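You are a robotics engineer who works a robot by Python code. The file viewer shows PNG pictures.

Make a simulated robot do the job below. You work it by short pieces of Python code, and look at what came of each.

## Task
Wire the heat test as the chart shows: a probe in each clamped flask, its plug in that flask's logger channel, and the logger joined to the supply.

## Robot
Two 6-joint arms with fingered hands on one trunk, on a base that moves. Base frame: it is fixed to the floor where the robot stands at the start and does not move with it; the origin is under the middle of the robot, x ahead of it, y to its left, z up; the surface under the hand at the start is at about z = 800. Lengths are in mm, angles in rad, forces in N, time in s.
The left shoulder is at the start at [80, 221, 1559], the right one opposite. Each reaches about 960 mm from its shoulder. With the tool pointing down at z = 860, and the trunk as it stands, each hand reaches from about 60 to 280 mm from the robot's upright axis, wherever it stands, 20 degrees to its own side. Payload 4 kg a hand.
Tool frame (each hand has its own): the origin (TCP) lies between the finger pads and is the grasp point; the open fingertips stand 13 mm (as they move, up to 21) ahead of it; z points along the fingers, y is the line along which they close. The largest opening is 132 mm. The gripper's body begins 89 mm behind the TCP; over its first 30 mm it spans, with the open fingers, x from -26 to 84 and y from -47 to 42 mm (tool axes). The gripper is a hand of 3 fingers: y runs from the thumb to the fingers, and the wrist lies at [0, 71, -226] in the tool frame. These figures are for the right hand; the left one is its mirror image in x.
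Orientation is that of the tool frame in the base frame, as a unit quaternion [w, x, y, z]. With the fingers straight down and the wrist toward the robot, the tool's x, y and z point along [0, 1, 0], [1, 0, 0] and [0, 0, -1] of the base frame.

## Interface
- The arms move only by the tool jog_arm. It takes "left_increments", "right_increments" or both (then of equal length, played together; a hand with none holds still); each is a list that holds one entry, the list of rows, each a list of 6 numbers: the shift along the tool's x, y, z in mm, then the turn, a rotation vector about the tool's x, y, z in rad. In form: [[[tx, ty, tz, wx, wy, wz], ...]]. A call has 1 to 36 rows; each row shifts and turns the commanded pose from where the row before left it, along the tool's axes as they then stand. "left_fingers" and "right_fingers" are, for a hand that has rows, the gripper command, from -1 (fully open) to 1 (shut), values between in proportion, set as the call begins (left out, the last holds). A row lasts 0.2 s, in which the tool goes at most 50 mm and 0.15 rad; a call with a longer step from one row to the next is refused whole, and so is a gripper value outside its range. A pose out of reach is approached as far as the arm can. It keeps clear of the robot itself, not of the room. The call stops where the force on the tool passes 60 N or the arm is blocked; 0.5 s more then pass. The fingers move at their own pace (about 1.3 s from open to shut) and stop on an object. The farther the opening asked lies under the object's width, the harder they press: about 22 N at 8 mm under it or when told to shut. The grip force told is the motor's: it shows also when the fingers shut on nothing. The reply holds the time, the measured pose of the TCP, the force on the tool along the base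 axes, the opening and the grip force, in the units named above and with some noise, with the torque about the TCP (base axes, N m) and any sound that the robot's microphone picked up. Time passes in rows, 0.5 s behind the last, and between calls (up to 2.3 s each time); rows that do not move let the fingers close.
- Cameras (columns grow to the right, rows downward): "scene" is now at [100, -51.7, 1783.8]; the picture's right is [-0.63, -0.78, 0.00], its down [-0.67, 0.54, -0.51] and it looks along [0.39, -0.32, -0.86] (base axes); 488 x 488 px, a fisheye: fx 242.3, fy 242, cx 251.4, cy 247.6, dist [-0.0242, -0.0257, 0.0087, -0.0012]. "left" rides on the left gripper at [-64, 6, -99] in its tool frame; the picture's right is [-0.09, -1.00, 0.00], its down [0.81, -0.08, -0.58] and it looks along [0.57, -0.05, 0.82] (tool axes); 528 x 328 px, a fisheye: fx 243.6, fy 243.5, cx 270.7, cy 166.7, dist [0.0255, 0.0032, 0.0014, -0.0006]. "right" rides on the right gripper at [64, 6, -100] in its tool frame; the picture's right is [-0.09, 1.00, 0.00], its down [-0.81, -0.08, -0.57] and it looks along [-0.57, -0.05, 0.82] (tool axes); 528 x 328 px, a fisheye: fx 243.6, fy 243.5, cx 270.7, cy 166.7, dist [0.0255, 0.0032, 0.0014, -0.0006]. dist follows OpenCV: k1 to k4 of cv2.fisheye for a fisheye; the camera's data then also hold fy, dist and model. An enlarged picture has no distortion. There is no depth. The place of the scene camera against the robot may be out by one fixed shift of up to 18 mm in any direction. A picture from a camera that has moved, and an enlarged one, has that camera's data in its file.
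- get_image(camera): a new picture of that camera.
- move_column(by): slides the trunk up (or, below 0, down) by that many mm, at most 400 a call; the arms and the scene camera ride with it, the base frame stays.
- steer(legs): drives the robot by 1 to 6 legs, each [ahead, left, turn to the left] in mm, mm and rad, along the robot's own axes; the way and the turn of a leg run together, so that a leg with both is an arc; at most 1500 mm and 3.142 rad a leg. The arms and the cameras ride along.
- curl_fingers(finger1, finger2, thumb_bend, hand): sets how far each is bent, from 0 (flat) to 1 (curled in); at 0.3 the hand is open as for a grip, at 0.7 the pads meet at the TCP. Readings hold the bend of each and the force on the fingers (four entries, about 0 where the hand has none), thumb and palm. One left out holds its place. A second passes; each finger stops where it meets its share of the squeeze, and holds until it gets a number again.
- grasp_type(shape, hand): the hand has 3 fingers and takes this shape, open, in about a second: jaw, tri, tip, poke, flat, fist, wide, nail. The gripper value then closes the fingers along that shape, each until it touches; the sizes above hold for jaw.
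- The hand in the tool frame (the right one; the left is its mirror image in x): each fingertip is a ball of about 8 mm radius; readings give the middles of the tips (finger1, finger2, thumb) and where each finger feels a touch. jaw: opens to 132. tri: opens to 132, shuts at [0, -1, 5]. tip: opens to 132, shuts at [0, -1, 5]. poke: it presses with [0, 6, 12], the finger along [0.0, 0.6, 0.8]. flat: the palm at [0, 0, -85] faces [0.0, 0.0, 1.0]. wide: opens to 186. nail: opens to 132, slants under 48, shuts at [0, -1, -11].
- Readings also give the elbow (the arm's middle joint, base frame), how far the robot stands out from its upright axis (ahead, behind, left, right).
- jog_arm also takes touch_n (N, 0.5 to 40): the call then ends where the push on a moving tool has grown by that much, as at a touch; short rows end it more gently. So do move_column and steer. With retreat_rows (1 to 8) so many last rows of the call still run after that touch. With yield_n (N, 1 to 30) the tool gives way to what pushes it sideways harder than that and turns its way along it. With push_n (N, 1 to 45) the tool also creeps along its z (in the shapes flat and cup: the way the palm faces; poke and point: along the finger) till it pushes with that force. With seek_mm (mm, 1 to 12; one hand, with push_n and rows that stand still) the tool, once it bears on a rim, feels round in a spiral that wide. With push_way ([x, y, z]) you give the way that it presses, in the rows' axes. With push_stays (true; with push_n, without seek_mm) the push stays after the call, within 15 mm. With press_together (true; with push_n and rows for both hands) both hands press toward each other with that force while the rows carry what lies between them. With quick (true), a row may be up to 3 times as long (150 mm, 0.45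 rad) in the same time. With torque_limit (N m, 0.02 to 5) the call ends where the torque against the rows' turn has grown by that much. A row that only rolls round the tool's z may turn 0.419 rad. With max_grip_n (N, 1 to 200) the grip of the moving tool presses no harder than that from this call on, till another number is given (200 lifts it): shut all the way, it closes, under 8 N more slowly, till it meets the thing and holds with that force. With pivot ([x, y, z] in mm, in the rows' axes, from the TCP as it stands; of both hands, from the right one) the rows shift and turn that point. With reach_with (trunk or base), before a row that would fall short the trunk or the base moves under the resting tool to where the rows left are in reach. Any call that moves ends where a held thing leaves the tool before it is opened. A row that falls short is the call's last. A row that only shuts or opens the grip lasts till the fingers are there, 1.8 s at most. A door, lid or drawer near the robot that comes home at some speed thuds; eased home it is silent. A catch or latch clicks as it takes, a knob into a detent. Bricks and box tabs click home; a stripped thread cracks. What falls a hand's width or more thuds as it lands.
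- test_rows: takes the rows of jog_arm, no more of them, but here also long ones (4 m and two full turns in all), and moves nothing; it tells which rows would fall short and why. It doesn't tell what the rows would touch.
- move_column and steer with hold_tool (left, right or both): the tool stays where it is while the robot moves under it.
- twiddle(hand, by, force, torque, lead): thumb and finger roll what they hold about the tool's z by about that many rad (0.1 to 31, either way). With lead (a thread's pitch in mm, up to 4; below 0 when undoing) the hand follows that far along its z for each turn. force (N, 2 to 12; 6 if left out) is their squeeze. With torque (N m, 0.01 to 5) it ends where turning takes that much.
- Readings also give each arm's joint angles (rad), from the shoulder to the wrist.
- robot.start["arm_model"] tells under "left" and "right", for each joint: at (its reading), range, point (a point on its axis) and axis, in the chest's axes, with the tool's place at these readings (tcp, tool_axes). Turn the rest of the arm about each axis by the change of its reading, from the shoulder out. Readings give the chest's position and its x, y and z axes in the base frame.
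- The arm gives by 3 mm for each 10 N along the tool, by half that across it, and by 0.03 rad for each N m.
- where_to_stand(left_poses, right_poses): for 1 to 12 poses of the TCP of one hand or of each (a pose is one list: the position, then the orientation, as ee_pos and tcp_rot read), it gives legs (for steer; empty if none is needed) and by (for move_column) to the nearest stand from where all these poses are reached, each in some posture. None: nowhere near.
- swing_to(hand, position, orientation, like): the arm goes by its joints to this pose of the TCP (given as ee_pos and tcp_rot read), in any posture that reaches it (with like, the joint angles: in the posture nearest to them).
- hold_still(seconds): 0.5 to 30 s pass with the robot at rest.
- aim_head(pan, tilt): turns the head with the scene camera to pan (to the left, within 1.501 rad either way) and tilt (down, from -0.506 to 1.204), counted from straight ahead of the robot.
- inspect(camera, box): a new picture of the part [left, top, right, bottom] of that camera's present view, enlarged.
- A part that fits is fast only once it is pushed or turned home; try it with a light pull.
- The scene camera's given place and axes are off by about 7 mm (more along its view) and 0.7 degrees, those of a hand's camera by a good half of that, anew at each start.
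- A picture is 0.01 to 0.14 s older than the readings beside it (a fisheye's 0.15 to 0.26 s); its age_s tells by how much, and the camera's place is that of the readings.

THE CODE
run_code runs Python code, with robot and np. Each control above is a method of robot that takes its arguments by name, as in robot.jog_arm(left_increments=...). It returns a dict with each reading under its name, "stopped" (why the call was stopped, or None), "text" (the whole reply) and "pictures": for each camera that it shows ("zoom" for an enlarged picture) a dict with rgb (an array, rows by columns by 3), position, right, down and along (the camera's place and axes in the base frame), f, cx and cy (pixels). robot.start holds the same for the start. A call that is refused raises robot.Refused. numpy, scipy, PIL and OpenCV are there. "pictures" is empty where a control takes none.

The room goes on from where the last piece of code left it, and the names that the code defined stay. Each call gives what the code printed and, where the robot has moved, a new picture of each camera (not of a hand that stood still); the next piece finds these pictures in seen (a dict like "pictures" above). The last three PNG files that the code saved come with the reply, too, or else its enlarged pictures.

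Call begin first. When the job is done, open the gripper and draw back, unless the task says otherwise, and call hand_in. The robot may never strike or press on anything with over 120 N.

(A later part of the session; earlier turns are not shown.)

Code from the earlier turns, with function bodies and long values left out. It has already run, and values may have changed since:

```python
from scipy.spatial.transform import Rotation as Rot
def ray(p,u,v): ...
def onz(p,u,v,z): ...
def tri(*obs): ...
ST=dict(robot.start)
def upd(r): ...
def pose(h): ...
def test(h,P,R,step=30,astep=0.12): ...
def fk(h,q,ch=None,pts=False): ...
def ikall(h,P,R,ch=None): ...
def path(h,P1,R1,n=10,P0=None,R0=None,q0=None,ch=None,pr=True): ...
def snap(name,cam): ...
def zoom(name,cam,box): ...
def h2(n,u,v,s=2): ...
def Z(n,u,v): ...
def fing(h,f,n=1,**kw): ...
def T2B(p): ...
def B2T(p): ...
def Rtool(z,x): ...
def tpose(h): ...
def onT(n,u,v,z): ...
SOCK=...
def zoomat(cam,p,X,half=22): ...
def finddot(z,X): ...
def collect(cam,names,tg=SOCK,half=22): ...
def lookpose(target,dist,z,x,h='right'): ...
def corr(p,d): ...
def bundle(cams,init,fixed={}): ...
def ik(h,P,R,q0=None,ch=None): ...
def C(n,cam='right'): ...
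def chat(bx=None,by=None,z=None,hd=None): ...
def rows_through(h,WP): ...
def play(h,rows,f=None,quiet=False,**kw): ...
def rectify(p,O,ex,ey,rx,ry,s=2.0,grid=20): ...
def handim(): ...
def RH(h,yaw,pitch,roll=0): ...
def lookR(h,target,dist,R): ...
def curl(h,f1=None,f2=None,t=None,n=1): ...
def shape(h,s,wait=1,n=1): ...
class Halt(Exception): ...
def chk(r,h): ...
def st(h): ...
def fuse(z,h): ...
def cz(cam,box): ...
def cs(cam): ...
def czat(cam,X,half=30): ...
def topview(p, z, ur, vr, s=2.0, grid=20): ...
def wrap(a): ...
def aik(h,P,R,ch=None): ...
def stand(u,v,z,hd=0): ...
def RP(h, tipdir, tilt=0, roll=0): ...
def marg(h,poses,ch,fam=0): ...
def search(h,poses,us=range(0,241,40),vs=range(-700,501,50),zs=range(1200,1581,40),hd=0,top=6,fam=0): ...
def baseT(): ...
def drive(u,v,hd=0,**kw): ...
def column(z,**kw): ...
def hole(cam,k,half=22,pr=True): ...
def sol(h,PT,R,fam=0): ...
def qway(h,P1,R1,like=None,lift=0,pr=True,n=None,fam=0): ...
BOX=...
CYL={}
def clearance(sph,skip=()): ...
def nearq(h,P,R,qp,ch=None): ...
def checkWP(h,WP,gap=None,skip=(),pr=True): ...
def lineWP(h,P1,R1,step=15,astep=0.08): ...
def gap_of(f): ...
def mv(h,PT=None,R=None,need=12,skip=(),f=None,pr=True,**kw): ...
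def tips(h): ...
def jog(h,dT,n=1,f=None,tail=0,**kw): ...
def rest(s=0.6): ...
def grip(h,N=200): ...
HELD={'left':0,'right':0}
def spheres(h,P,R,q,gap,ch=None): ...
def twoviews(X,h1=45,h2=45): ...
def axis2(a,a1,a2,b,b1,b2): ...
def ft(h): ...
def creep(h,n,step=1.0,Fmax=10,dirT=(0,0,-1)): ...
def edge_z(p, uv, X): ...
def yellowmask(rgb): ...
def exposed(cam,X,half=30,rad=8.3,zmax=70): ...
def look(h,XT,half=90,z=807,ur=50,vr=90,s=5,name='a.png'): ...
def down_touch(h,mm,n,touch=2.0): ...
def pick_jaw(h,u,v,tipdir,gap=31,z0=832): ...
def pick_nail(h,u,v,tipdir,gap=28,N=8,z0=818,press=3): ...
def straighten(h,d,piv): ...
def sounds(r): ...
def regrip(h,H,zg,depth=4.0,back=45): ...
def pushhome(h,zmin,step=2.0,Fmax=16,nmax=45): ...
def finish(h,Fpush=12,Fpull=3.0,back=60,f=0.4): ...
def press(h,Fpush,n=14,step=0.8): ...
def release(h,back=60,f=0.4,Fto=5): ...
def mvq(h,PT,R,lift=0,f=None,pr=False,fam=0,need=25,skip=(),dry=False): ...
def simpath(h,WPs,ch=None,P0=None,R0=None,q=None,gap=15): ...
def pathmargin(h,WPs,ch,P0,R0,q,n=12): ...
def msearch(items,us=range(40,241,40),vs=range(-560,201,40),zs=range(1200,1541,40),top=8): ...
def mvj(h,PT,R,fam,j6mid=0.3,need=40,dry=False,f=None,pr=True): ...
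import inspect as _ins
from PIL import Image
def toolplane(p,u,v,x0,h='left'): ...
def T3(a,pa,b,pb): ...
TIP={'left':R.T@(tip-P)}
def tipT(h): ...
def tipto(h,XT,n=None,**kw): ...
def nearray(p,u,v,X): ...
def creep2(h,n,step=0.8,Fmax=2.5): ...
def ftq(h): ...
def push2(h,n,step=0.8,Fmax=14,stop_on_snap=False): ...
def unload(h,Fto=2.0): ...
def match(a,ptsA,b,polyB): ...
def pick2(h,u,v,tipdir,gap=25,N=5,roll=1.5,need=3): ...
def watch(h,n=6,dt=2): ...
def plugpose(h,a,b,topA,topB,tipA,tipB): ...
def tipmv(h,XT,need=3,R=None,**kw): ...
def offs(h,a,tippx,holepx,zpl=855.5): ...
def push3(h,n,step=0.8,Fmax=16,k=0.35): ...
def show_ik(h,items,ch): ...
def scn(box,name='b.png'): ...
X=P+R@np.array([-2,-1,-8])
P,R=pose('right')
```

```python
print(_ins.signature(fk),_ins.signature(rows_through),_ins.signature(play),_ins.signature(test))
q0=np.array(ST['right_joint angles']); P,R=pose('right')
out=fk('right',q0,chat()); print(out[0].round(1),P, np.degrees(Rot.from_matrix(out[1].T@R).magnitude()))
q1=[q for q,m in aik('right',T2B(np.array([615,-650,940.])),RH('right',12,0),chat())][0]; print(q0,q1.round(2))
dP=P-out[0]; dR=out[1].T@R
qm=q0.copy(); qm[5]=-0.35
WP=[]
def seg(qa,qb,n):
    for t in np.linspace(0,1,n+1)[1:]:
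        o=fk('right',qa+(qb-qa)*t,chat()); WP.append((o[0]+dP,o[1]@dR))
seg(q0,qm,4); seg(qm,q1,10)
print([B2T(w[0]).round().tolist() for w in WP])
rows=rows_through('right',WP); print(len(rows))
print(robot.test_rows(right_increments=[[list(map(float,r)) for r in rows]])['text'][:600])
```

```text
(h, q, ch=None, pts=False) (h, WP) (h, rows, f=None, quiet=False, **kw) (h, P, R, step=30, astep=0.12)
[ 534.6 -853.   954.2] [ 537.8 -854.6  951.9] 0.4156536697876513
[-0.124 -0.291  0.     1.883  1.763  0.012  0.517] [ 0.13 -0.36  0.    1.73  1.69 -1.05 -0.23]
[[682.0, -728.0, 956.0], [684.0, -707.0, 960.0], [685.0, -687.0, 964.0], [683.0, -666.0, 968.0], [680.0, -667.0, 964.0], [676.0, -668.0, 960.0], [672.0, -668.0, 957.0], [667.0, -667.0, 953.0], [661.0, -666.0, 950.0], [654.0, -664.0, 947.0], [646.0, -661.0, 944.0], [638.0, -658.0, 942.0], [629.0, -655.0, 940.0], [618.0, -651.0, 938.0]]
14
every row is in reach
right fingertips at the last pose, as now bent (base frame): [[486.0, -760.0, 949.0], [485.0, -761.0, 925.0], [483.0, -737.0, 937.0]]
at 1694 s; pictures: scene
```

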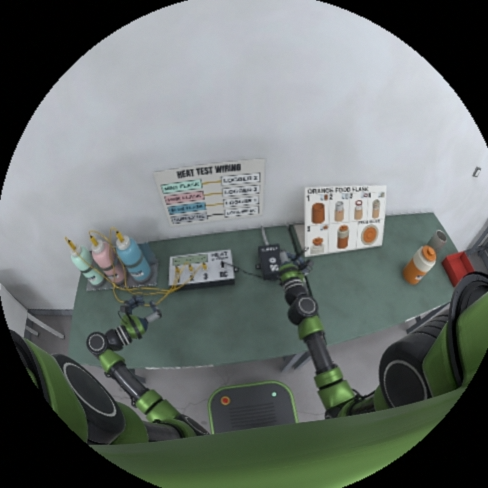

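```python
r=play('right',rows,quiet=True); chk(r,'right'); st('right')
mv('right',(615,-650,940),RH('right',12,0),need=20)
rest(0.5); ftq('right')
mv('left',(590,-330,965),RH('left',-22,12),need=20)
mv('left',(585,-485,930),RH('left',-45,6),need=15)
rest(0.5)
P,R=pose('right'); X=P+R@np.array([-2,-1,-8])
a,b=twoviews(X,40,55)
```

```text
right T [ 618.3 -651.9  937.9] F [ 0.2 -0.4  0.2] gap 7.7 grip 8.3 J [0.133, -0.361, 0.0, 1.733, 1.676, -1.049, -0.223] ch 1408.2 t 1697.0
clear (70.8, 'wrist', 'table', 0) jointmargin 0.79 jump 0.01
right T [ 615.4 -650.5  938.9] F [ 0.2 -0.3 -0.8] gap 7.7 grip 8.2 J [0.122, -0.368, 0.0, 1.738, 1.693, -1.042, -0.236] ch 1408.2 t 1697.6
T [ 615.4 -650.6  938.8] F [ 0.2 -0.2  0. ] gap 7.7 grip 8.1 [3.5, 2.6, 0.0, 0.0, 5.6, 0.0] [[9.4, 4.9, -5.6], [-11.6, 4.8, -5.1], [-0.1, -7.0, -9.6]]
clear (117.3, 'fmid', 'cables2', 1) jointmargin 0.27 jump 0.06
left T [ 588.9 -329.3  965.6] F [ 0.   1.  -0.2] gap 21.7 grip 0.0 J [0.464, -0.342, 0.0, 1.939, 1.407, -1.559, 0.164] ch 1408.2 t 1699.4
clear (83.8, 'tmid', 'otherarm', 10) jointmargin 0.46 jump 0.04
left T [ 586.2 -484.6  932.4] F [ 0.9  0.1 -0.4] gap 21.7 grip 0.0 J [0.068, -0.209, 0.0, 1.66, 1.497, -1.545, -0.054] ch 1408.2 t 1701.8
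at 1702 s; pictures: scene, right, left, a.png
```

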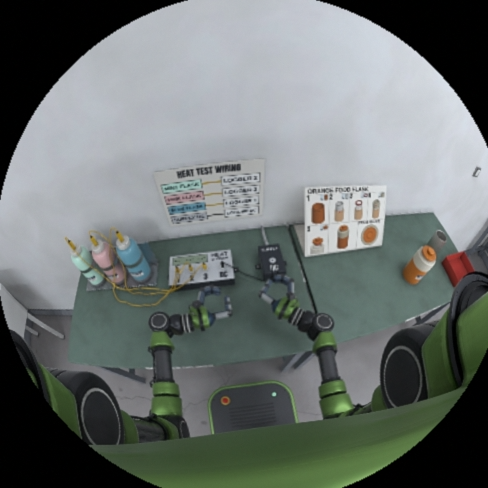

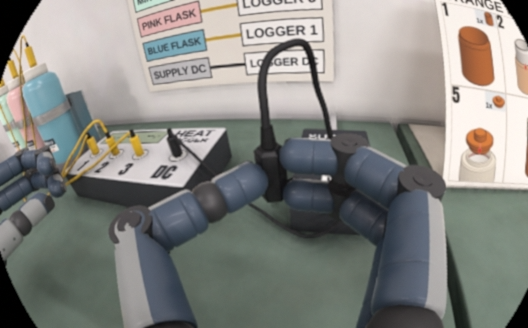

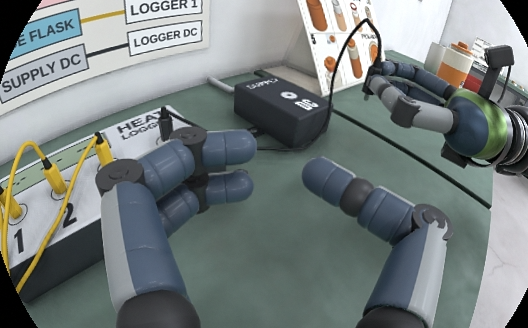

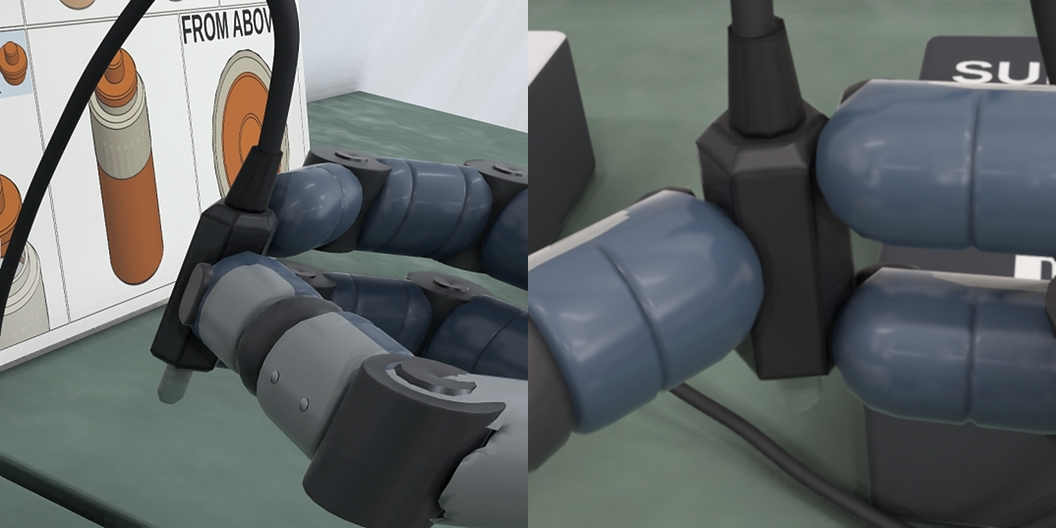

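```python
d=plugpose('right',a,b,(268,148),(229,28),(167,403),(272,403))
straighten('right',d,TIP['right'])
P,R=pose('right'); print(B2T(R[:,2]).round(3))
tipmv('right',(650,-700,1000),step=15)
tipmv('right',(741.5,-686.4,1000),step=15)
tipmv('right',(741.5,-686.4,900),step=12); ftq('right')
scn([200,225,330,335])
```

```text
res [0.63, 0.63] [0.35, 0.35] tool top [24.3 -2.  -4.2] tip [-25.4  -2.2  -4.6] len 49.7 d [-0.006  0.    -1.   ] d2 [-0.006  0.001 -1.   ]
[0.979 0.203 0.006]
clear (79.2, 'wrist', 'table', 0) jointmargin 0.65 jump 0.05
right T [ 654.  -700.4 1027.1] F [ 0.3 -0.4 -0.5] gap 7.8 grip 7.8 J [0.29, -0.284, 0.0, 1.929, 1.548, -1.197, 0.07] ch 1408.2 t 1704.8
tip [ 649.3 -699.1 1001.5]
clear (114.5, 'fkn', 'card', 6) jointmargin 0.68 jump 0.04
right T [ 747.4 -686.3 1023.9] F [-0.6 -0.2  0.2] gap 7.8 grip 7.4 J [0.178, -0.052, 0.0, 1.709, 1.532, -1.086, 0.086] ch 1407.8 t 1707.7
tip [ 742.6 -685.4  998.7]
clear (42.3, 'held', 'supply', 6) jointmargin 0.91 jump 0.06
right T [ 747.2 -688.1  925.9] F [0.7 0.1 0.3] gap 7.9 grip 8.4 J [0.185, -0.005, 0.0, 1.367, 1.686, -1.105, -0.25] ch 1407.8 t 1711.0
tip [ 742.3 -686.9  900.4]
T [ 747.1 -688.1  925.8] F [-0.1 -0.  -0.2] gap 7.9 grip 8.0 [3.6, 3.1, 0.0, 0.0, 6.0, 0.1] [[9.6, 5.0, -4.9], [-12.3, 5.7, -4.7], [0.1, -6.6, -8.4]]
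at 1711 s; pictures: scene, right, b.png
```

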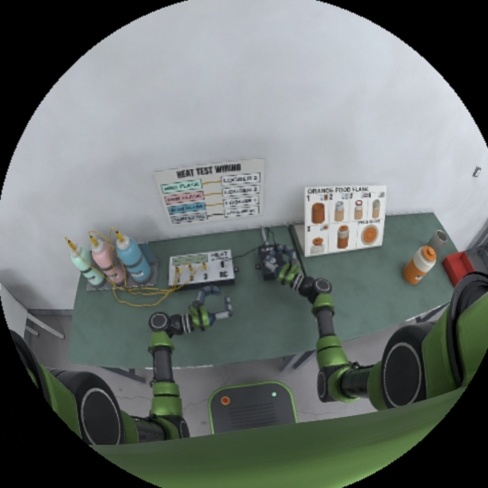

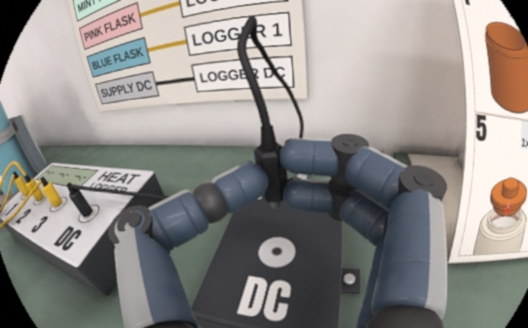

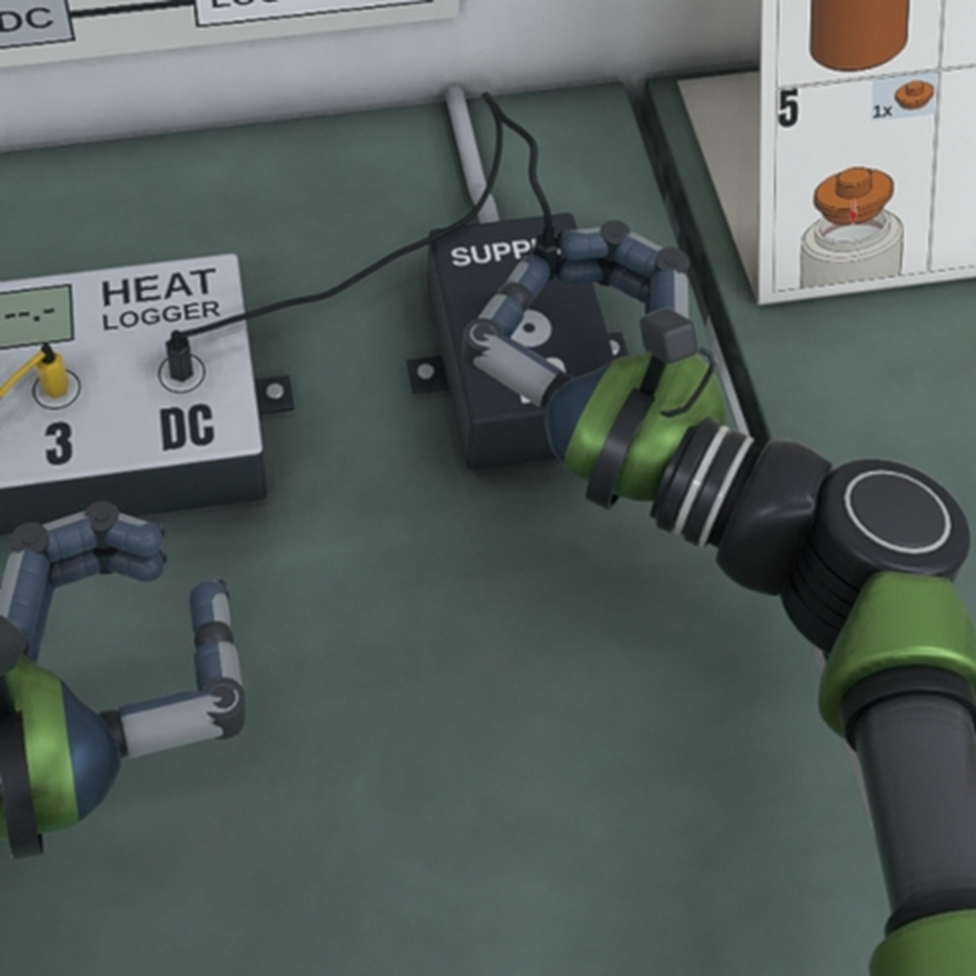

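```python
tipmv('right',(741.5,-686.4,863),need=1,step=10); ftq('right')
a,b=twoviews(T2B(np.array([741.6,-686.4,860])),30,35)
```

```text
clear (5.3, 'held', 'supply', 2) jointmargin 0.88 jump 0.07
right T [ 744.9 -686.8  887.8] F [-0.1  0.1  0.3] gap 7.9 grip 7.8 J [0.182, 0.033, 0.0, 1.204, 1.749, -1.121, -0.387] ch 1407.8 t 1712.7
tip [ 740.2 -685.6  862.5]
T [ 744.9 -686.8  887.9] F [-0.2  0.3 -0.3] gap 7.9 grip 7.9 [3.7, 3.0, 0.0, 0.0, 6.1, 0.0] [[10.4, 4.9, -5.4], [-13.0, 4.1, -5.1], [0.4, -6.1, -8.8]]
at 1713 s; pictures: scene, right, a.png
```

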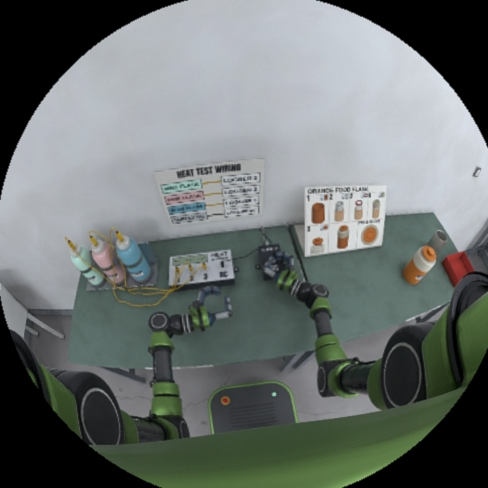

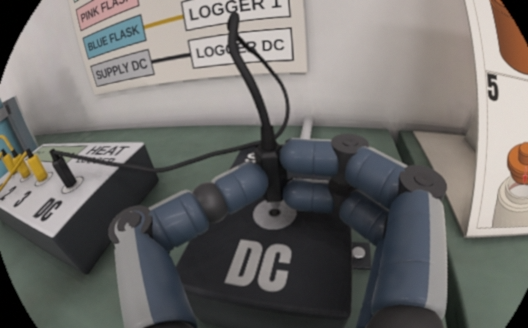

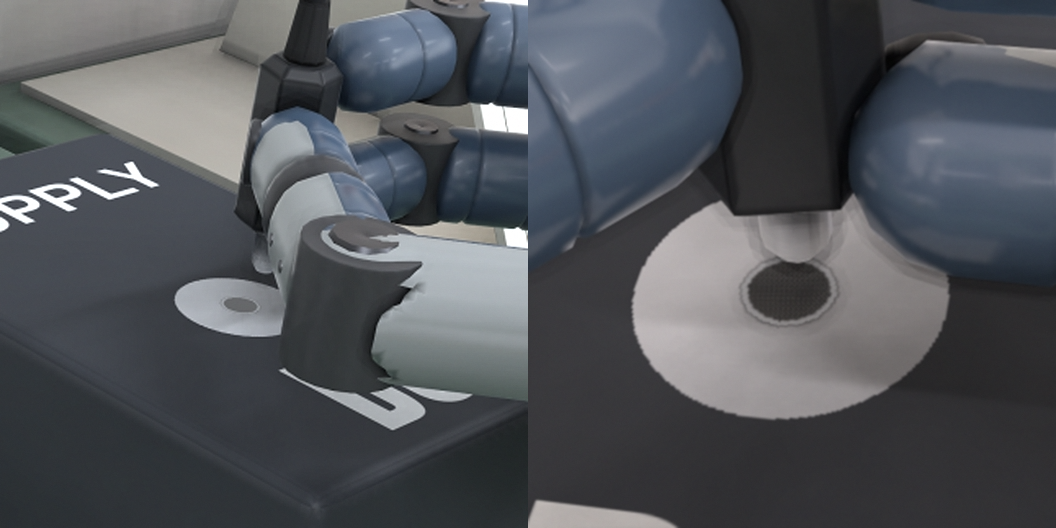

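```python
t,r1=tri((a,264,272),(b,269,254)); H,r2=tri((a,240,305),(b,261,292))
off=B2T(H)-B2T(t); print(B2T(t).round(1),B2T(H).round(1),off.round(2),r1,r2)
offs('right',b,(269,254),(261,292),855.0)
jog('right',(off[0],off[1],off[2]+1.5),3,tail=3)
print(tipT('right')); ftq('right')
a,b=twoviews(T2B(np.array([741.6,-686.4,858])),22,30)
```

```text
[ 740.8 -686.9  861.5] [ 743.7 -685.1  854.1] [ 2.95  1.89 -7.39] [0.22, 0.22] [0.26, 0.26]
pred [249. 246.] tip [ 740.  -687.1  861.9] hole [ 742.5 -685.4  855. ] off [ 2.49  1.75 -6.92]
[ 744.481 -685.824  857.184]
T [ 749.2 -687.   882.6] F [ 0.4  0.2 -0.2] gap 7.9 grip 7.2 [3.6, 2.9, 0.1, 0.0, 6.0, 0.0] [[10.7, 4.4, -4.7], [-13.6, 4.4, -5.2], [0.5, -6.8, -9.1]]
at 1714 s; pictures: scene, right, a.png
```

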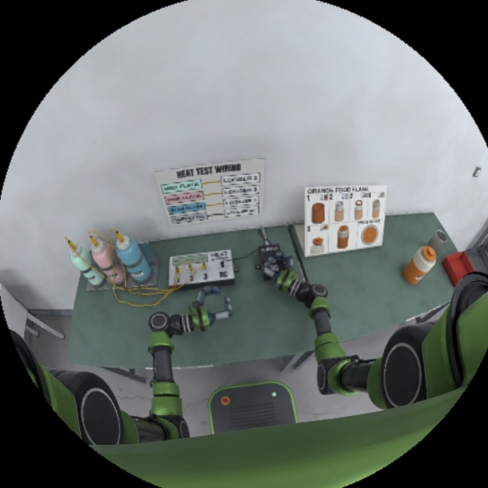

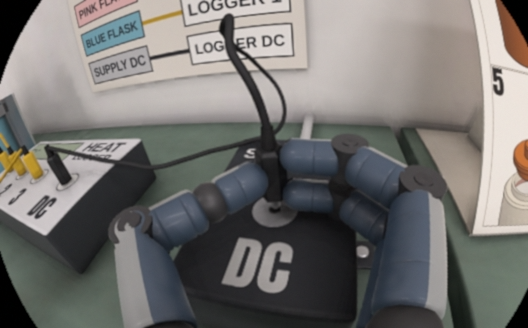

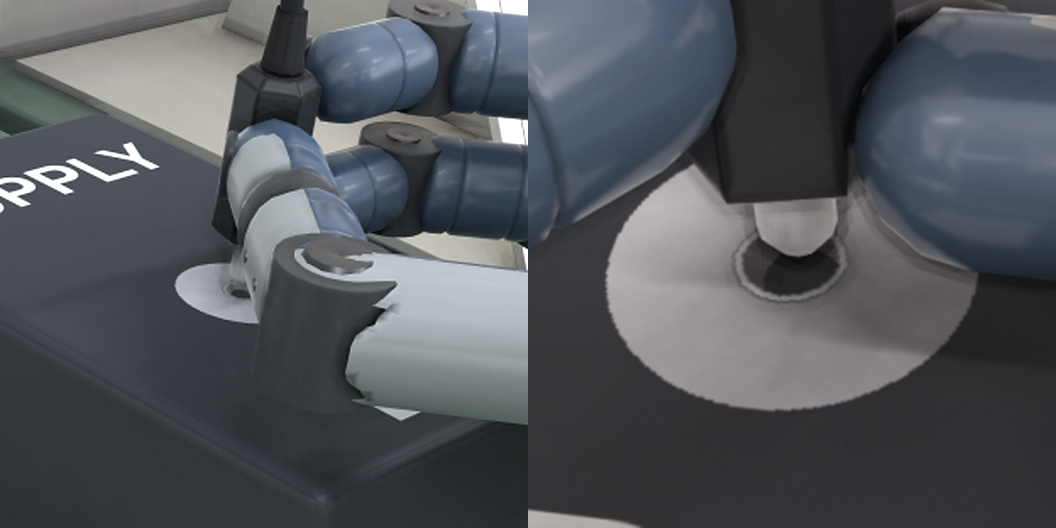

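```python
jog('right',(-0.3,0.5,0),1,tail=1)
creep2('right',7,0.9,3.0); ftq('right')
b=czat('right',T2B(np.array([742.6,-686,860])),32); i1=b['rgb']
Image.fromarray(i1).save('a.png')
```

```text
[ 742.5 -684.2  855.2] [-0.1  0.1  0.1] 7.6 []
[ 742.9 -684.9  855.9] [0.5 0.1 0.2] 7.6 []
[ 743.3 -685.8  855.1] [-0.  -0.4  0.7] 7.6 []
[ 743.3 -685.8  854.6] [ 0.1 -0.6  1.7] 7.6 []
[ 743.6 -684.4  853.3] [-0.8  0.2  3. ] 7.7 []
T [ 748.3 -685.5  878.7] F [-0.8  0.2  3. ] gap 7.7 grip 7.7 [3.5, 3.3, 0.0, 0.1, 6.6, 0.0] [[13.0, 5.4, -5.4], [-12.5, 5.0, -4.9], [-0.1, -6.6, -10.0]]
at 1719 s; pictures: scene, right, a.png
```

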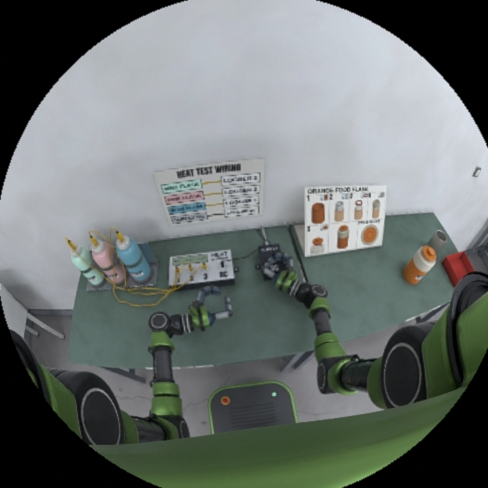

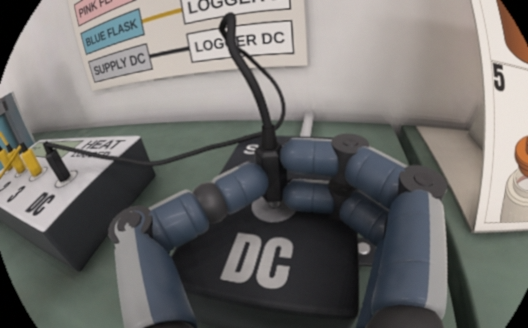

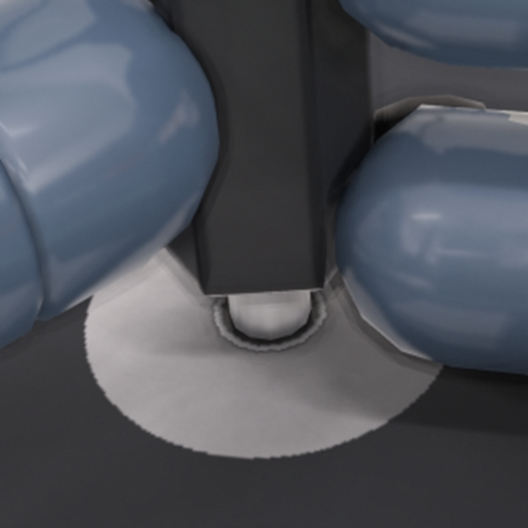

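```python
grip('right',18); ftq('right')
for i in range(16):
    push3('right',1,0.7,14)
    ff=ST['right_finger forces']
    if ST['right_mean force'][2]>13.5 or ff[1]-ff[0]>4.5 or 'heard' in ST.get('text',''): break
ftq('right')
a,b=twoviews(T2B(np.array([742.6,-686,868])),30,45)
```

```text
gap 7.2 grip 18.1 [[12.1, 10.6, -11.2], [-11.6, 10.8, -10.4], [0.2, -11.0, -13.7]] [7.8, 7.4, 0.0, 0.0, 15.3, 0.0] F [-0.15, 1.05, 2.23]
T [ 748.4 -685.2  878.4] F [-0.3  1.   2.2] gap 7.2 grip 18.1 [7.8, 7.4, 0.0, 0.0, 15.3, 0.0] [[12.8, 5.7, -4.8], [-11.6, 5.3, -3.0], [-1.1, -6.1, -9.2]]
878.4 [-0.3  0.1  2.9] 6.7 [] | 
877.0 [-0.2 -0.6  3.2] 6.3 [] | 
876.7 [-0.4 -0.3  4.8] 6.3 [] | 
876.7 [-0.9 -0.4  4.6] 6.3 [] | 
877.3 [-0.2 -2.1  4.9] 5.4 [] | 
877.0 [-0.9 -1.   6.7] 5.4 [] | 
876.8 [-0.7 -0.3  7. ] 6.2 [] | 
875.6 [ 0.2 -0.2  8.2] 6.2 [] | 
875.6 [-0.2 -0.2  8.6] 6.2 [] | 
875.3 [ 0.5 -0.2  8.4] 6.2 [] | 
873.9 [-0.3 -0.2 10.2] 6.2 [] | 
873.8 [ 0.2 -0.9 10.6] 6.2 [] | 
874.6 [-0.8 -0.6 12.3] 6.5 [] | 
874.6 [ 0.3 -0.1 12.1] 6.5 [] | 
874.3 [-0.1  0.9 15.5] 6.5 [] | 
T [ 748.2 -687.   874.3] F [-0.1  0.9 15.5] gap 6.5 grip 18.2 [8.5, 11.8, 0.0, 0.0, 15.9, 0.0] [[12.9, 5.2, -5.5], [-13.5, 5.8, -4.3], [-0.1, -7.3, -9.8]]
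at 1734 s; pictures: scene, right, a.png
```

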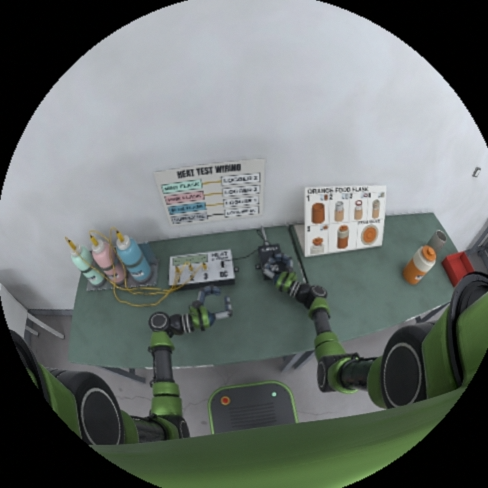

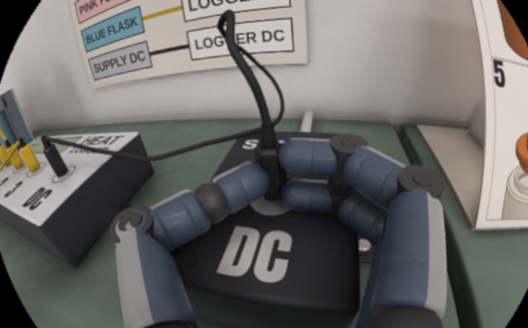

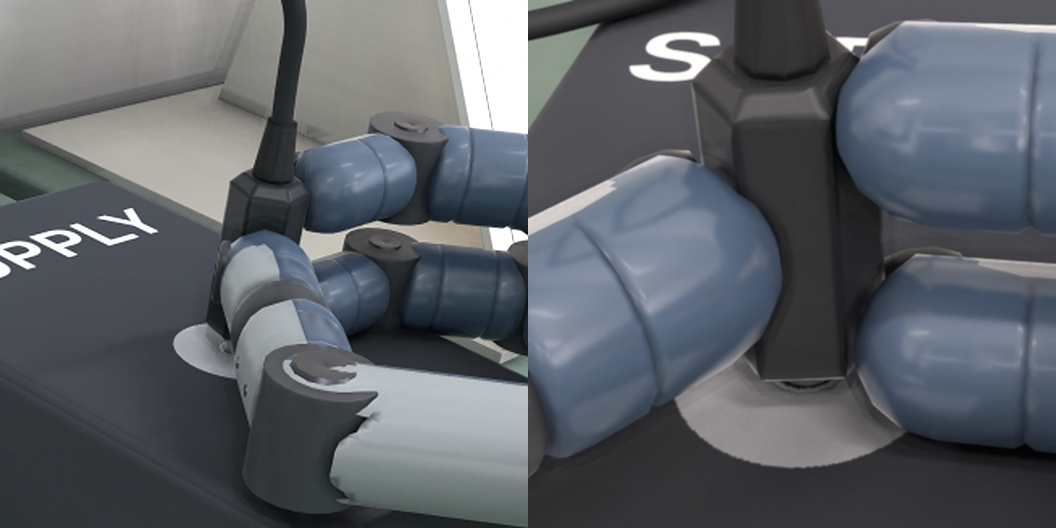

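```python
unload('right',2.5)
r=fing('right',1-21/66,4); print(sounds(r)); ftq('right')
P,R=pose('right'); zT=B2T(R[:,2])
jog('right',(zT[0]*4.3,zT[1]*4.3,882.5-P[2]),3,tail=2); ftq('right')
upd(robot.jog_arm(right_increments=[[[0,0,0,0,-0.025,0]]*2+[[0.]*6]*2],pivot=[0,0,-9]))
P,R=pose('right'); print(B2T(R[:,2]).round(3)); ftq('right')
a,b=twoviews(T2B(np.array([742.6,-686,876])),32,60)
```

```text
T [ 748.  -686.6  874.6] F [0.8 0.3 0.9] gap 6.5 grip 18.6 [8.5, 10.0, 0.0, 0.0, 14.8, 0.0] [[10.8, 4.9, -4.7], [-15.1, 5.2, -4.3], [-0.5, -6.9, -10.0]]
[]
T [ 747.7 -686.7  874.9] F [0.  0.4 0.9] gap 22.0 grip 0.0 [0.0, 0.8, 0.0, 0.0, 0.1, 0.0] [None, [-19.8, 41.3, -17.7], None]
T [ 750.2 -684.   882.4] F [0.1 0.3 0. ] gap 21.2 grip 0.1 [0.0, 0.0, 0.0, 0.0, 0.0, 0.1] [None, [-19.8, 41.3, -17.7], None]
[ 0.978  0.205 -0.04 ]
T [ 752.  -686.7  880.3] F [-0.2  0.3  0.1] gap 21.2 grip 0.1 [0.0, 0.0, 0.0, 0.1, 0.0, 0.0] [None, [-19.8, 41.3, -17.7], None]
at 1745 s; pictures: scene, right, a.png
```

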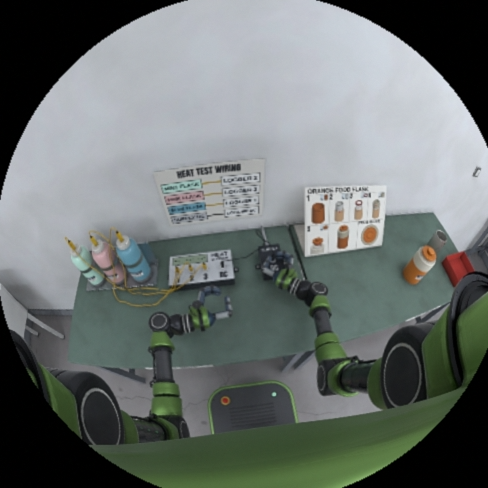

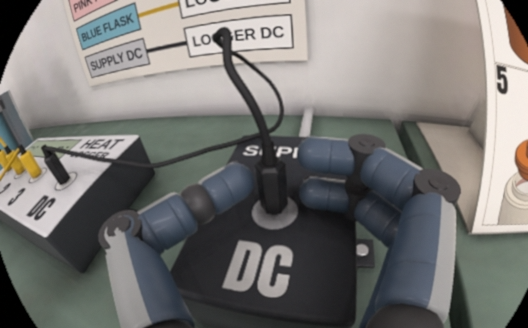

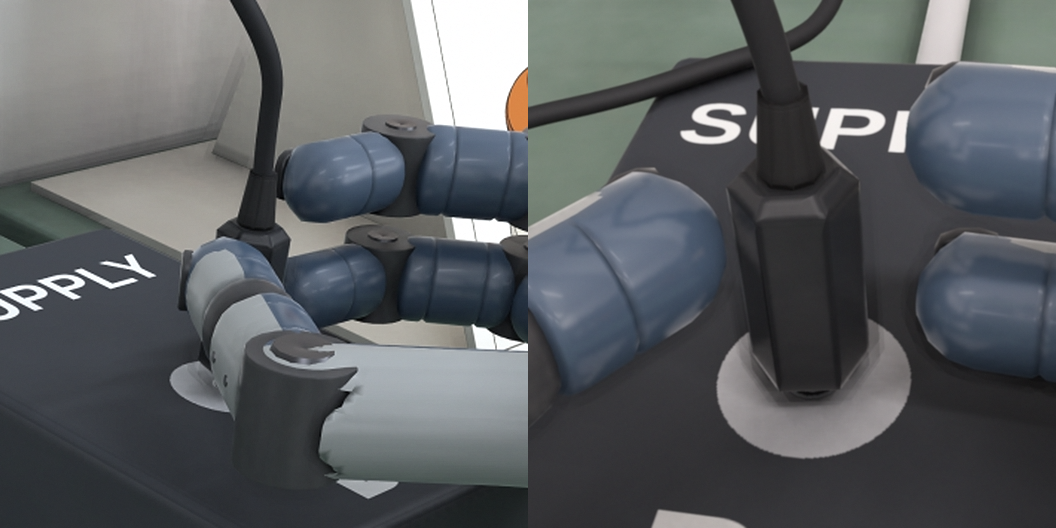

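```python
top,res=tri((a,262,174),(b,255,92)); print(B2T(top).round(1),res)
P,R=pose('right'); tl=R.T@(top-P); print('tool',tl.round(1))
yT=B2T(R[:,1]); zT=B2T(R[:,2])
dz=np.clip(tl[2]+8,-2,2.5)
jog('right',(-yT[0]*2.2+zT[0]*dz,-yT[1]*2.2+zT[1]*dz,tl[0]-15.0),1,tail=2)
r=upd(robot.jog_arm(right_increments=[[[0.]*6]*8],right_fingers=1.0,max_grip_n=10)); rest(0.5); ftq('right')
push3('right',20,0.8,18); ftq('right')
a,b=twoviews(T2B(np.array([742.6,-686,872])),32,60)
```

```text
[ 746.  -686.1  897.5] [0.27, 0.27]
tool [17.  -1.8 -6.4]
T [ 754.4 -683.1  884.2] F [ 0.1 -0.2  0.3] gap 9.4 grip 7.2 [2.6, 3.6, 0.0, 0.0, 5.5, 0.0] [[10.9, 3.9, -10.9], [-11.7, 7.4, -8.9], [0.0, -8.0, -9.3]]
883.9 [ 0.2 -0.2  1.6] 8.9 [] | 883.9 [ 0.4 -0.2  2.8] 8.7 [] | 883.7 [-0.3 -0.1  5.1] 8.7 [] | 883.4 [-0.5 -0.6  7.4] 8.7 [] | 883.3 [-0.6 -0.3  7.6] 8.7 [] | 883.7 [-0.  -0.5  9.7] 8.6 [] | 880.6 [-0.  -0.7  7.6] 8.5 [] | 879.4 [-0.2 -0.9  8. ] 8.5 ['heard: snap'] | 
T [ 752.9 -684.1  879.4] F [-0.2 -0.9  8. ] gap 8.5 grip 9.7 [5.5, 3.8, 0.1, 0.1, 6.8, 0.0] [[9.3, 5.2, -9.8], [-10.9, 7.1, -9.1], [-0.2, -6.8, -10.1]]
at 1756 s; pictures: scene, right, a.png
```

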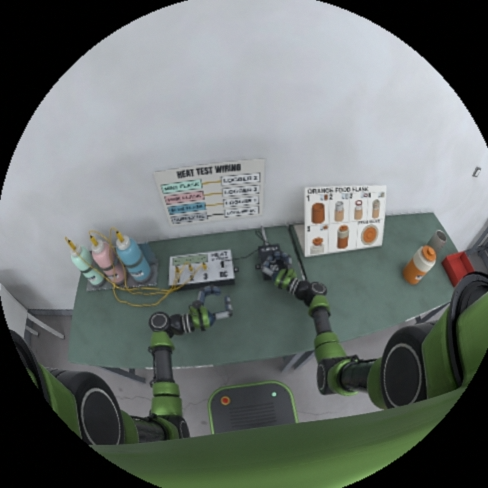

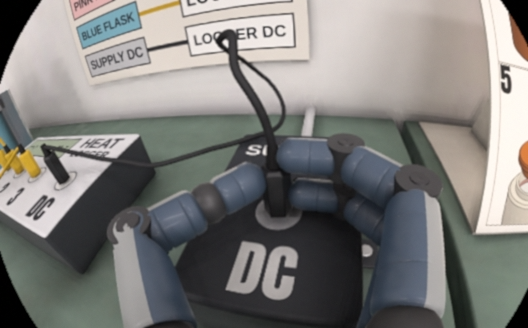

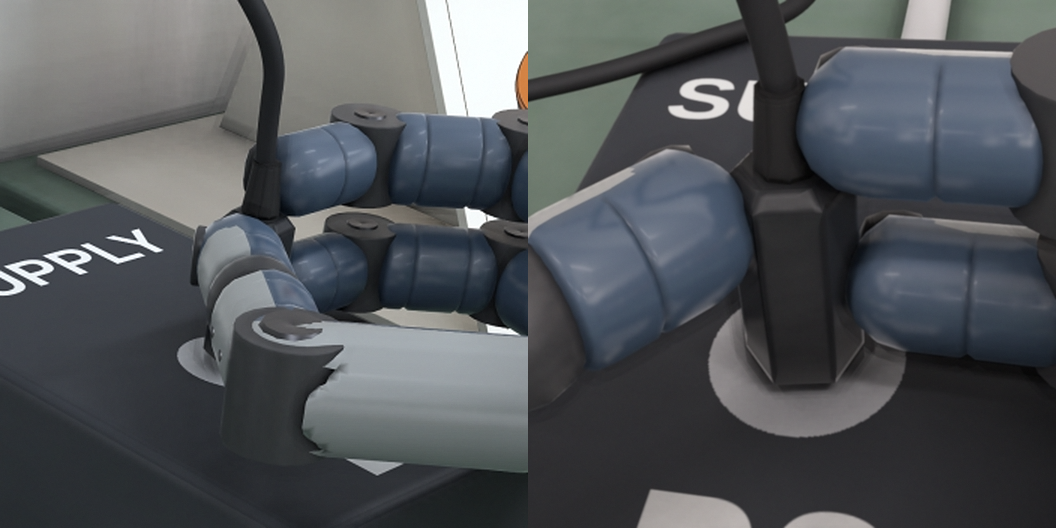

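```python
push2('right',9,0.8,14); ftq('right')
unload('right',3)
r=fing('right',1-28/66,4); print(sounds(r))
P,R=pose('right'); zT=B2T(R[:,2]); 
r=jog('right',(-zT[0]*60,-zT[1]*60,4),8,tail=2,touch_n=2); print(r['stopped'],sounds(r)); HELD['right']=0; st('right')
r=jog('right',(-40,-10,20),5,tail=2); print(sounds(r))
CYL['plugSup']=(742.6,-686,8,896)
a,b=twoviews(T2B(np.array([742.6,-686,872])),30,40)
scn([160,225,300,305])
```

```text
879.3 [-0.2 -0.5  7.5] 8.5 10.0 [] | 879.0 [-0.3 -1.   8.6] 8.5 9.9 [] | 879.0 [-0.4 -0.6  9.3] 8.5 10.4 [] | 878.9 [-0.3 -0.6  9.3] 8.5 10.5 [] | 877.5 [-1.1 -0.8 11.1] 8.5 10.5 [] | 877.3 [-1.6 -0.7 13.2] 8.5 10.0 [] | 877.3 [-2.1 -0.7 13.4] 8.5 10.0 [] | 877.0 [-1.  -1.  15.2] 8.1 5.8 [] | 
T [ 751.5 -682.8  877. ] F [-1.  -1.  15.2] gap 8.1 grip 5.8 [10.7, 2.9, 0.0, 0.0, 5.3, 0.1] [[7.2, 5.9, -7.7], [-11.1, 6.6, -8.5], [-0.2, -6.6, -8.5]]
T [ 751.  -683.8  879.9] F [-1.4 -0.6  1.6] gap 7.6 grip 5.2 [3.7, 2.3, 0.1, 0.0, 4.6, 0.0] [[8.1, 5.6, -9.1], [-11.5, 6.9, -7.7], [-0.8, -7.1, -8.1]]
[]
None []
right T [ 694.3 -696.1  882.8] F [-0.2  0.4 -0.2] gap 27.6 grip 0.1 J [0.239, -0.106, 0.0, 1.372, 1.672, -1.159, -0.297] ch 1408.4 t 1773.3
[]
at 1775 s; pictures: scene, right, a.png, b.png
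```

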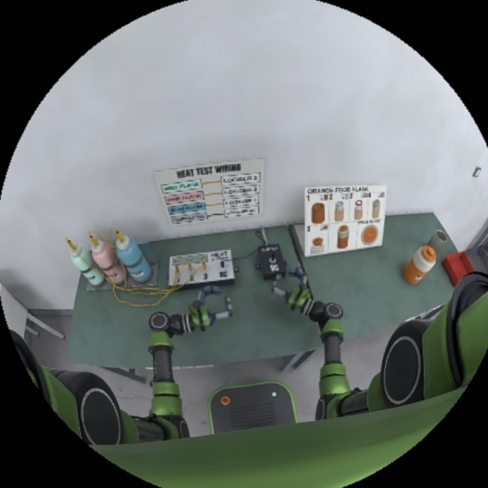

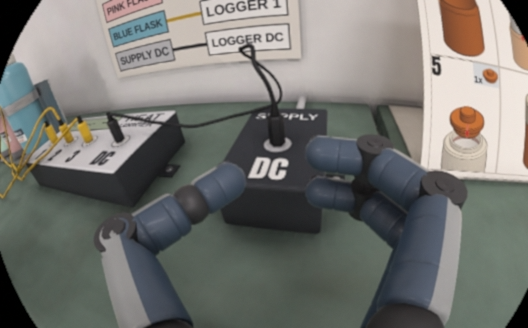

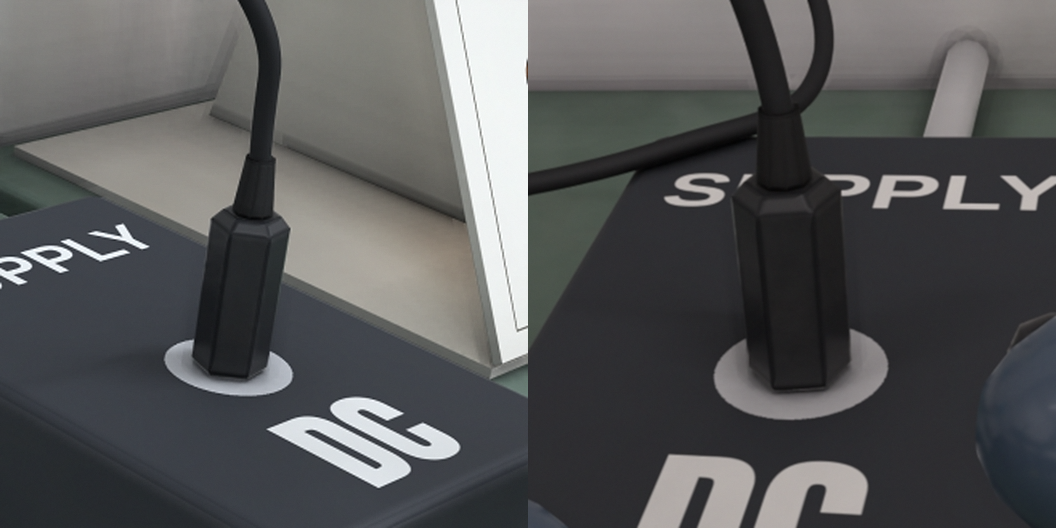

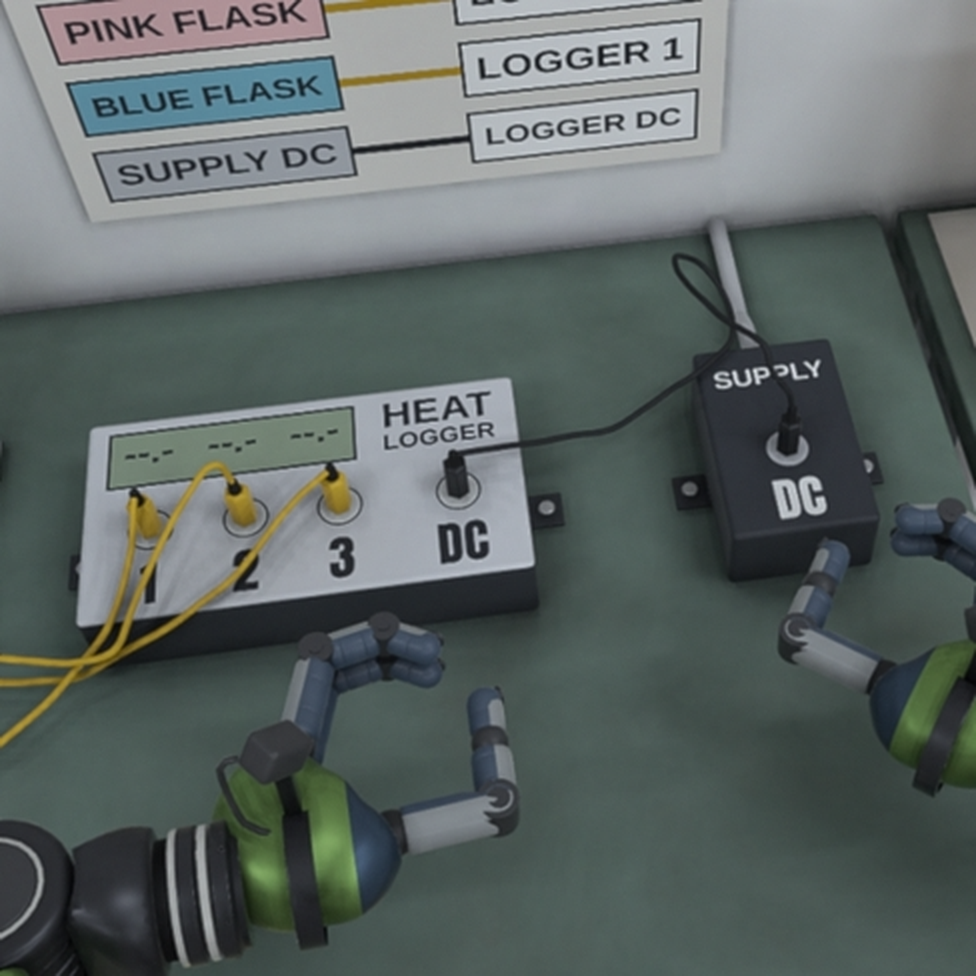

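```python
top,res=tri((a,261,157),(b,253,111)); print('supply plug top',B2T(top).round(1),res)
BOX['cables']=([660,-500,800],[800,160,960])
mv('right',(630,-760,1000),RH('right',15,5),need=10)
mv('left',(590,-440,890),RH('left',-20,0),need=10)
rest(0.5)
ims=[]
for k,X in [('ch1',(742,-305,868)),('ch2',(742,-360,868)),('ch3',(742,-416,868)),('dc',(742.5,-486,868))]:
    p=czat('left',T2B(np.array(X,float)),30); ims.append(p['rgb'])
Image.fromarray(np.vstack([np.hstack(ims[:2]),np.hstack(ims[2:])])).save('a.png')
```

```text
supply plug top [ 745.8 -685.5  894.7] [0.05, 0.05]
clear (56.0, 'wrist', 'table', 0) jointmargin 0.5 jump 0.05
right T [ 628.8 -760.4 1000. ] F [ 0.4 -0.3  0.1] gap 27.6 grip 0.0 J [0.543, -0.248, 0.0, 1.885, 1.496, -1.51, 0.124] ch 1408.1 t 1776.3
clear (22.4, 'wrist', 'table', 5) jointmargin 0.54 jump 0.08
left T [ 587.8 -437.6  889. ] F [-0.2  0.8 -0.2] gap 21.7 grip 0.0 J [0.01, -0.347, 0.0, 1.567, 1.759, -1.091, -0.394] ch 1408.1 t 1777.7
at 1778 s; pictures: scene, right, left, a.png
```

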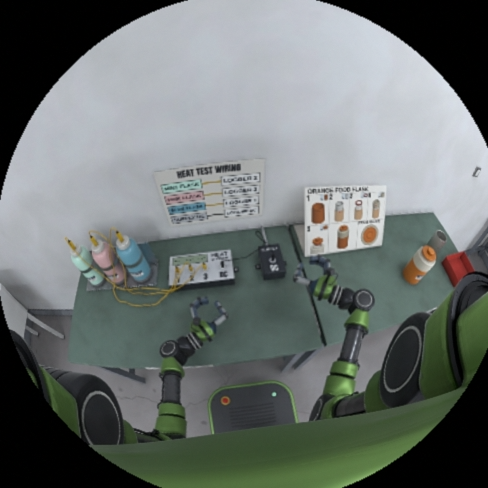

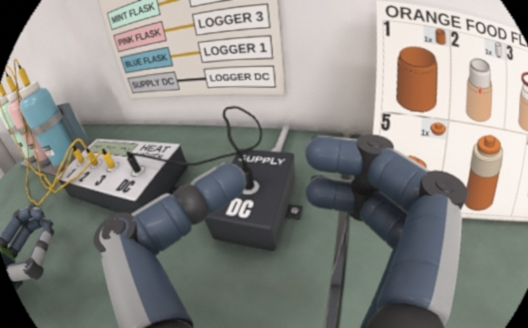

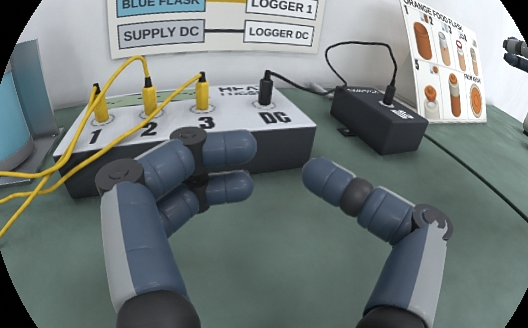

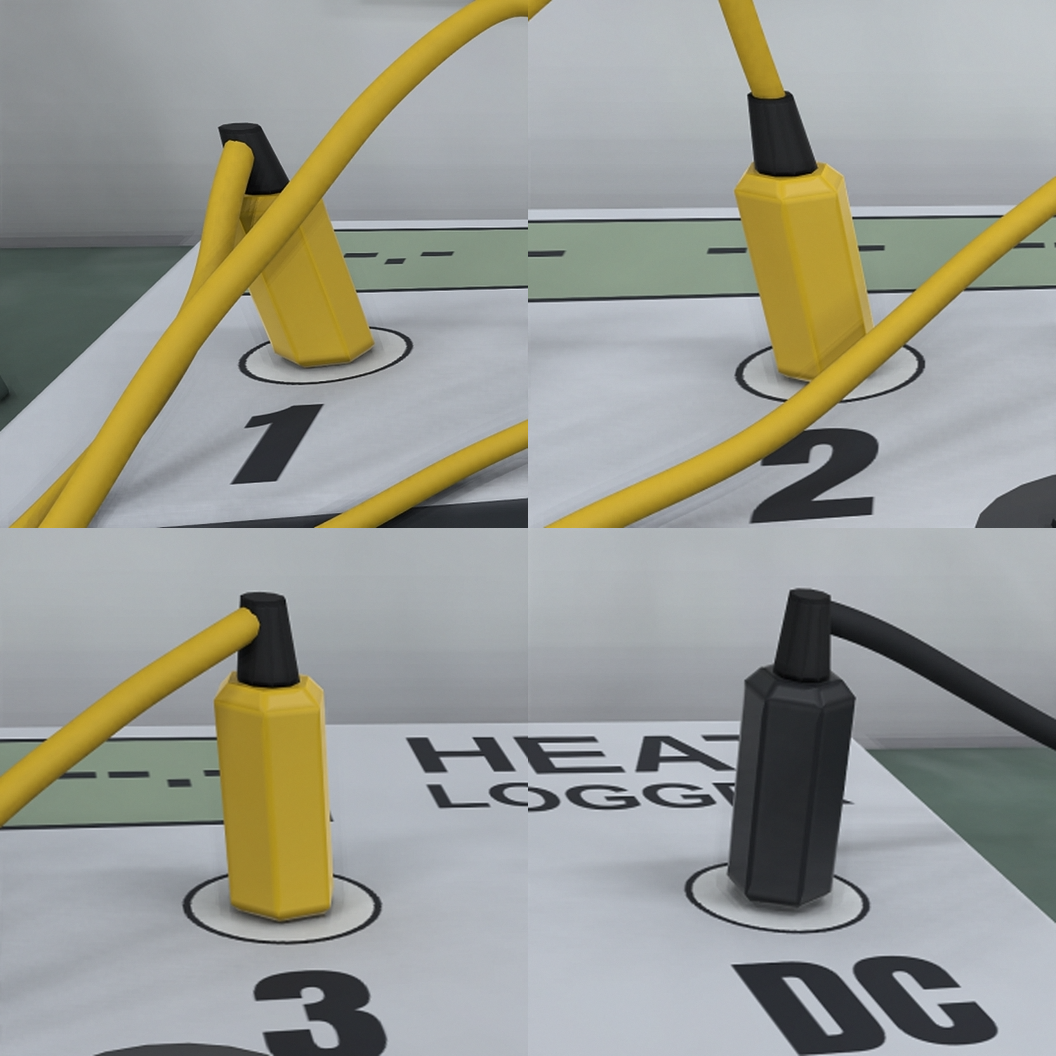

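```python
data={'ch1':((742,-305,868),(325,355),(241,130)),'ch2':((742,-360,868),(302,366),(242,95)),'ch3':((742,-416,868),(282,380),(262,71)),'dc':((742.5,-486,868),(249,368),(281,67))}
for k,(X,ring,topx) in data.items():
    p=czat('left',T2B(np.array(X,float)),30)
    H=onz(p,*ring,854.5); o,dv=ray(p,*topx); o=np.array(o); dv=np.array(dv)
    t=((H[:2]-o[:2])@dv[:2])/(dv[:2]@dv[:2]); Xt=o+t*dv
    print(k,B2T(H).round(1),'height',round(Xt[2]-854.5,1),'lateral',round(np.linalg.norm(Xt[:2]-H[:2]),1))
mv('left',(590,-400,980),RH('left',-15,5),need=10)
mv('left',(600,-250,1000),RH('left',-10,5),need=20)
mv('left',(590,-60,1005),RH('left',0,0),need=20)
rest(0.5)
ims=[]
for k in ['mint','pink','blue']:
    p=czat('left',SOCK[k]+np.array([0,0,15]),30); ims.append(p['rgb'])
Image.fromarray(np.hstack(ims)).save('a.png')
```

```text
ch1 [ 744.6 -302.9  854.5] height 40.2 lateral 0.9
ch2 [ 745.8 -358.7  854.5] height 40.2 lateral 0.1
ch3 [ 743.6 -414.4  854.5] height 41.0 lateral 0.4
dc [ 744.7 -485.4  854.5] height 41.2 lateral 0.8
clear (37.1, 'wrist', 'table', 0) jointmargin 0.6 jump 0.07
left T [ 590.3 -401.5  978.7] F [ 0.4 -0.1  0.4] gap 21.7 grip 0.1 J [0.098, -0.459, 0.0, 1.976, 1.524, -1.051, 0.024] ch 1408.1 t 1779.5
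clear (63.7, 'fmid', 'cables', 5) jointmargin 0.5 jump 0.06
Traceback (most recent call last):
  File "code277", line 8, in <module>
    mv('left',(600,-250,1000),RH('left',-10,5),need=20)
    ~~^^^^^^^^^^^^^^^^^^^^^^^^^^^^^^^^^^^^^^^^^^^^^^^^^
  File "code57", line 53, in mv
    return _mv(h,B2T(P),R,f=f,pr=pr,**kw)
  File "code43", line 12, in mv
    if 'every row is in reach' not in t: raise Halt(t)
                                         ^^^^^^^^^^^^^
Halt: left hand would fall short: row 2, 3, 4, 5, 6 (row 2: the arm would meet the robot's body; short by 9.0 mm and 0.0 rad; another posture of the arm reaches the last pose; with reach_with the robot looks for a place from which the rows are in reach)
left fingertips at the last pose, as now bent (base frame): [[544.0, -329.0, 1013.0], [542.0, -329.0, 989.0], [529.0, -365.0, 1001.0]]
at 1779 s; pictures: scene, left, 2506_zoom.png, 2508_zoom.png, 2510_zoom.png
```

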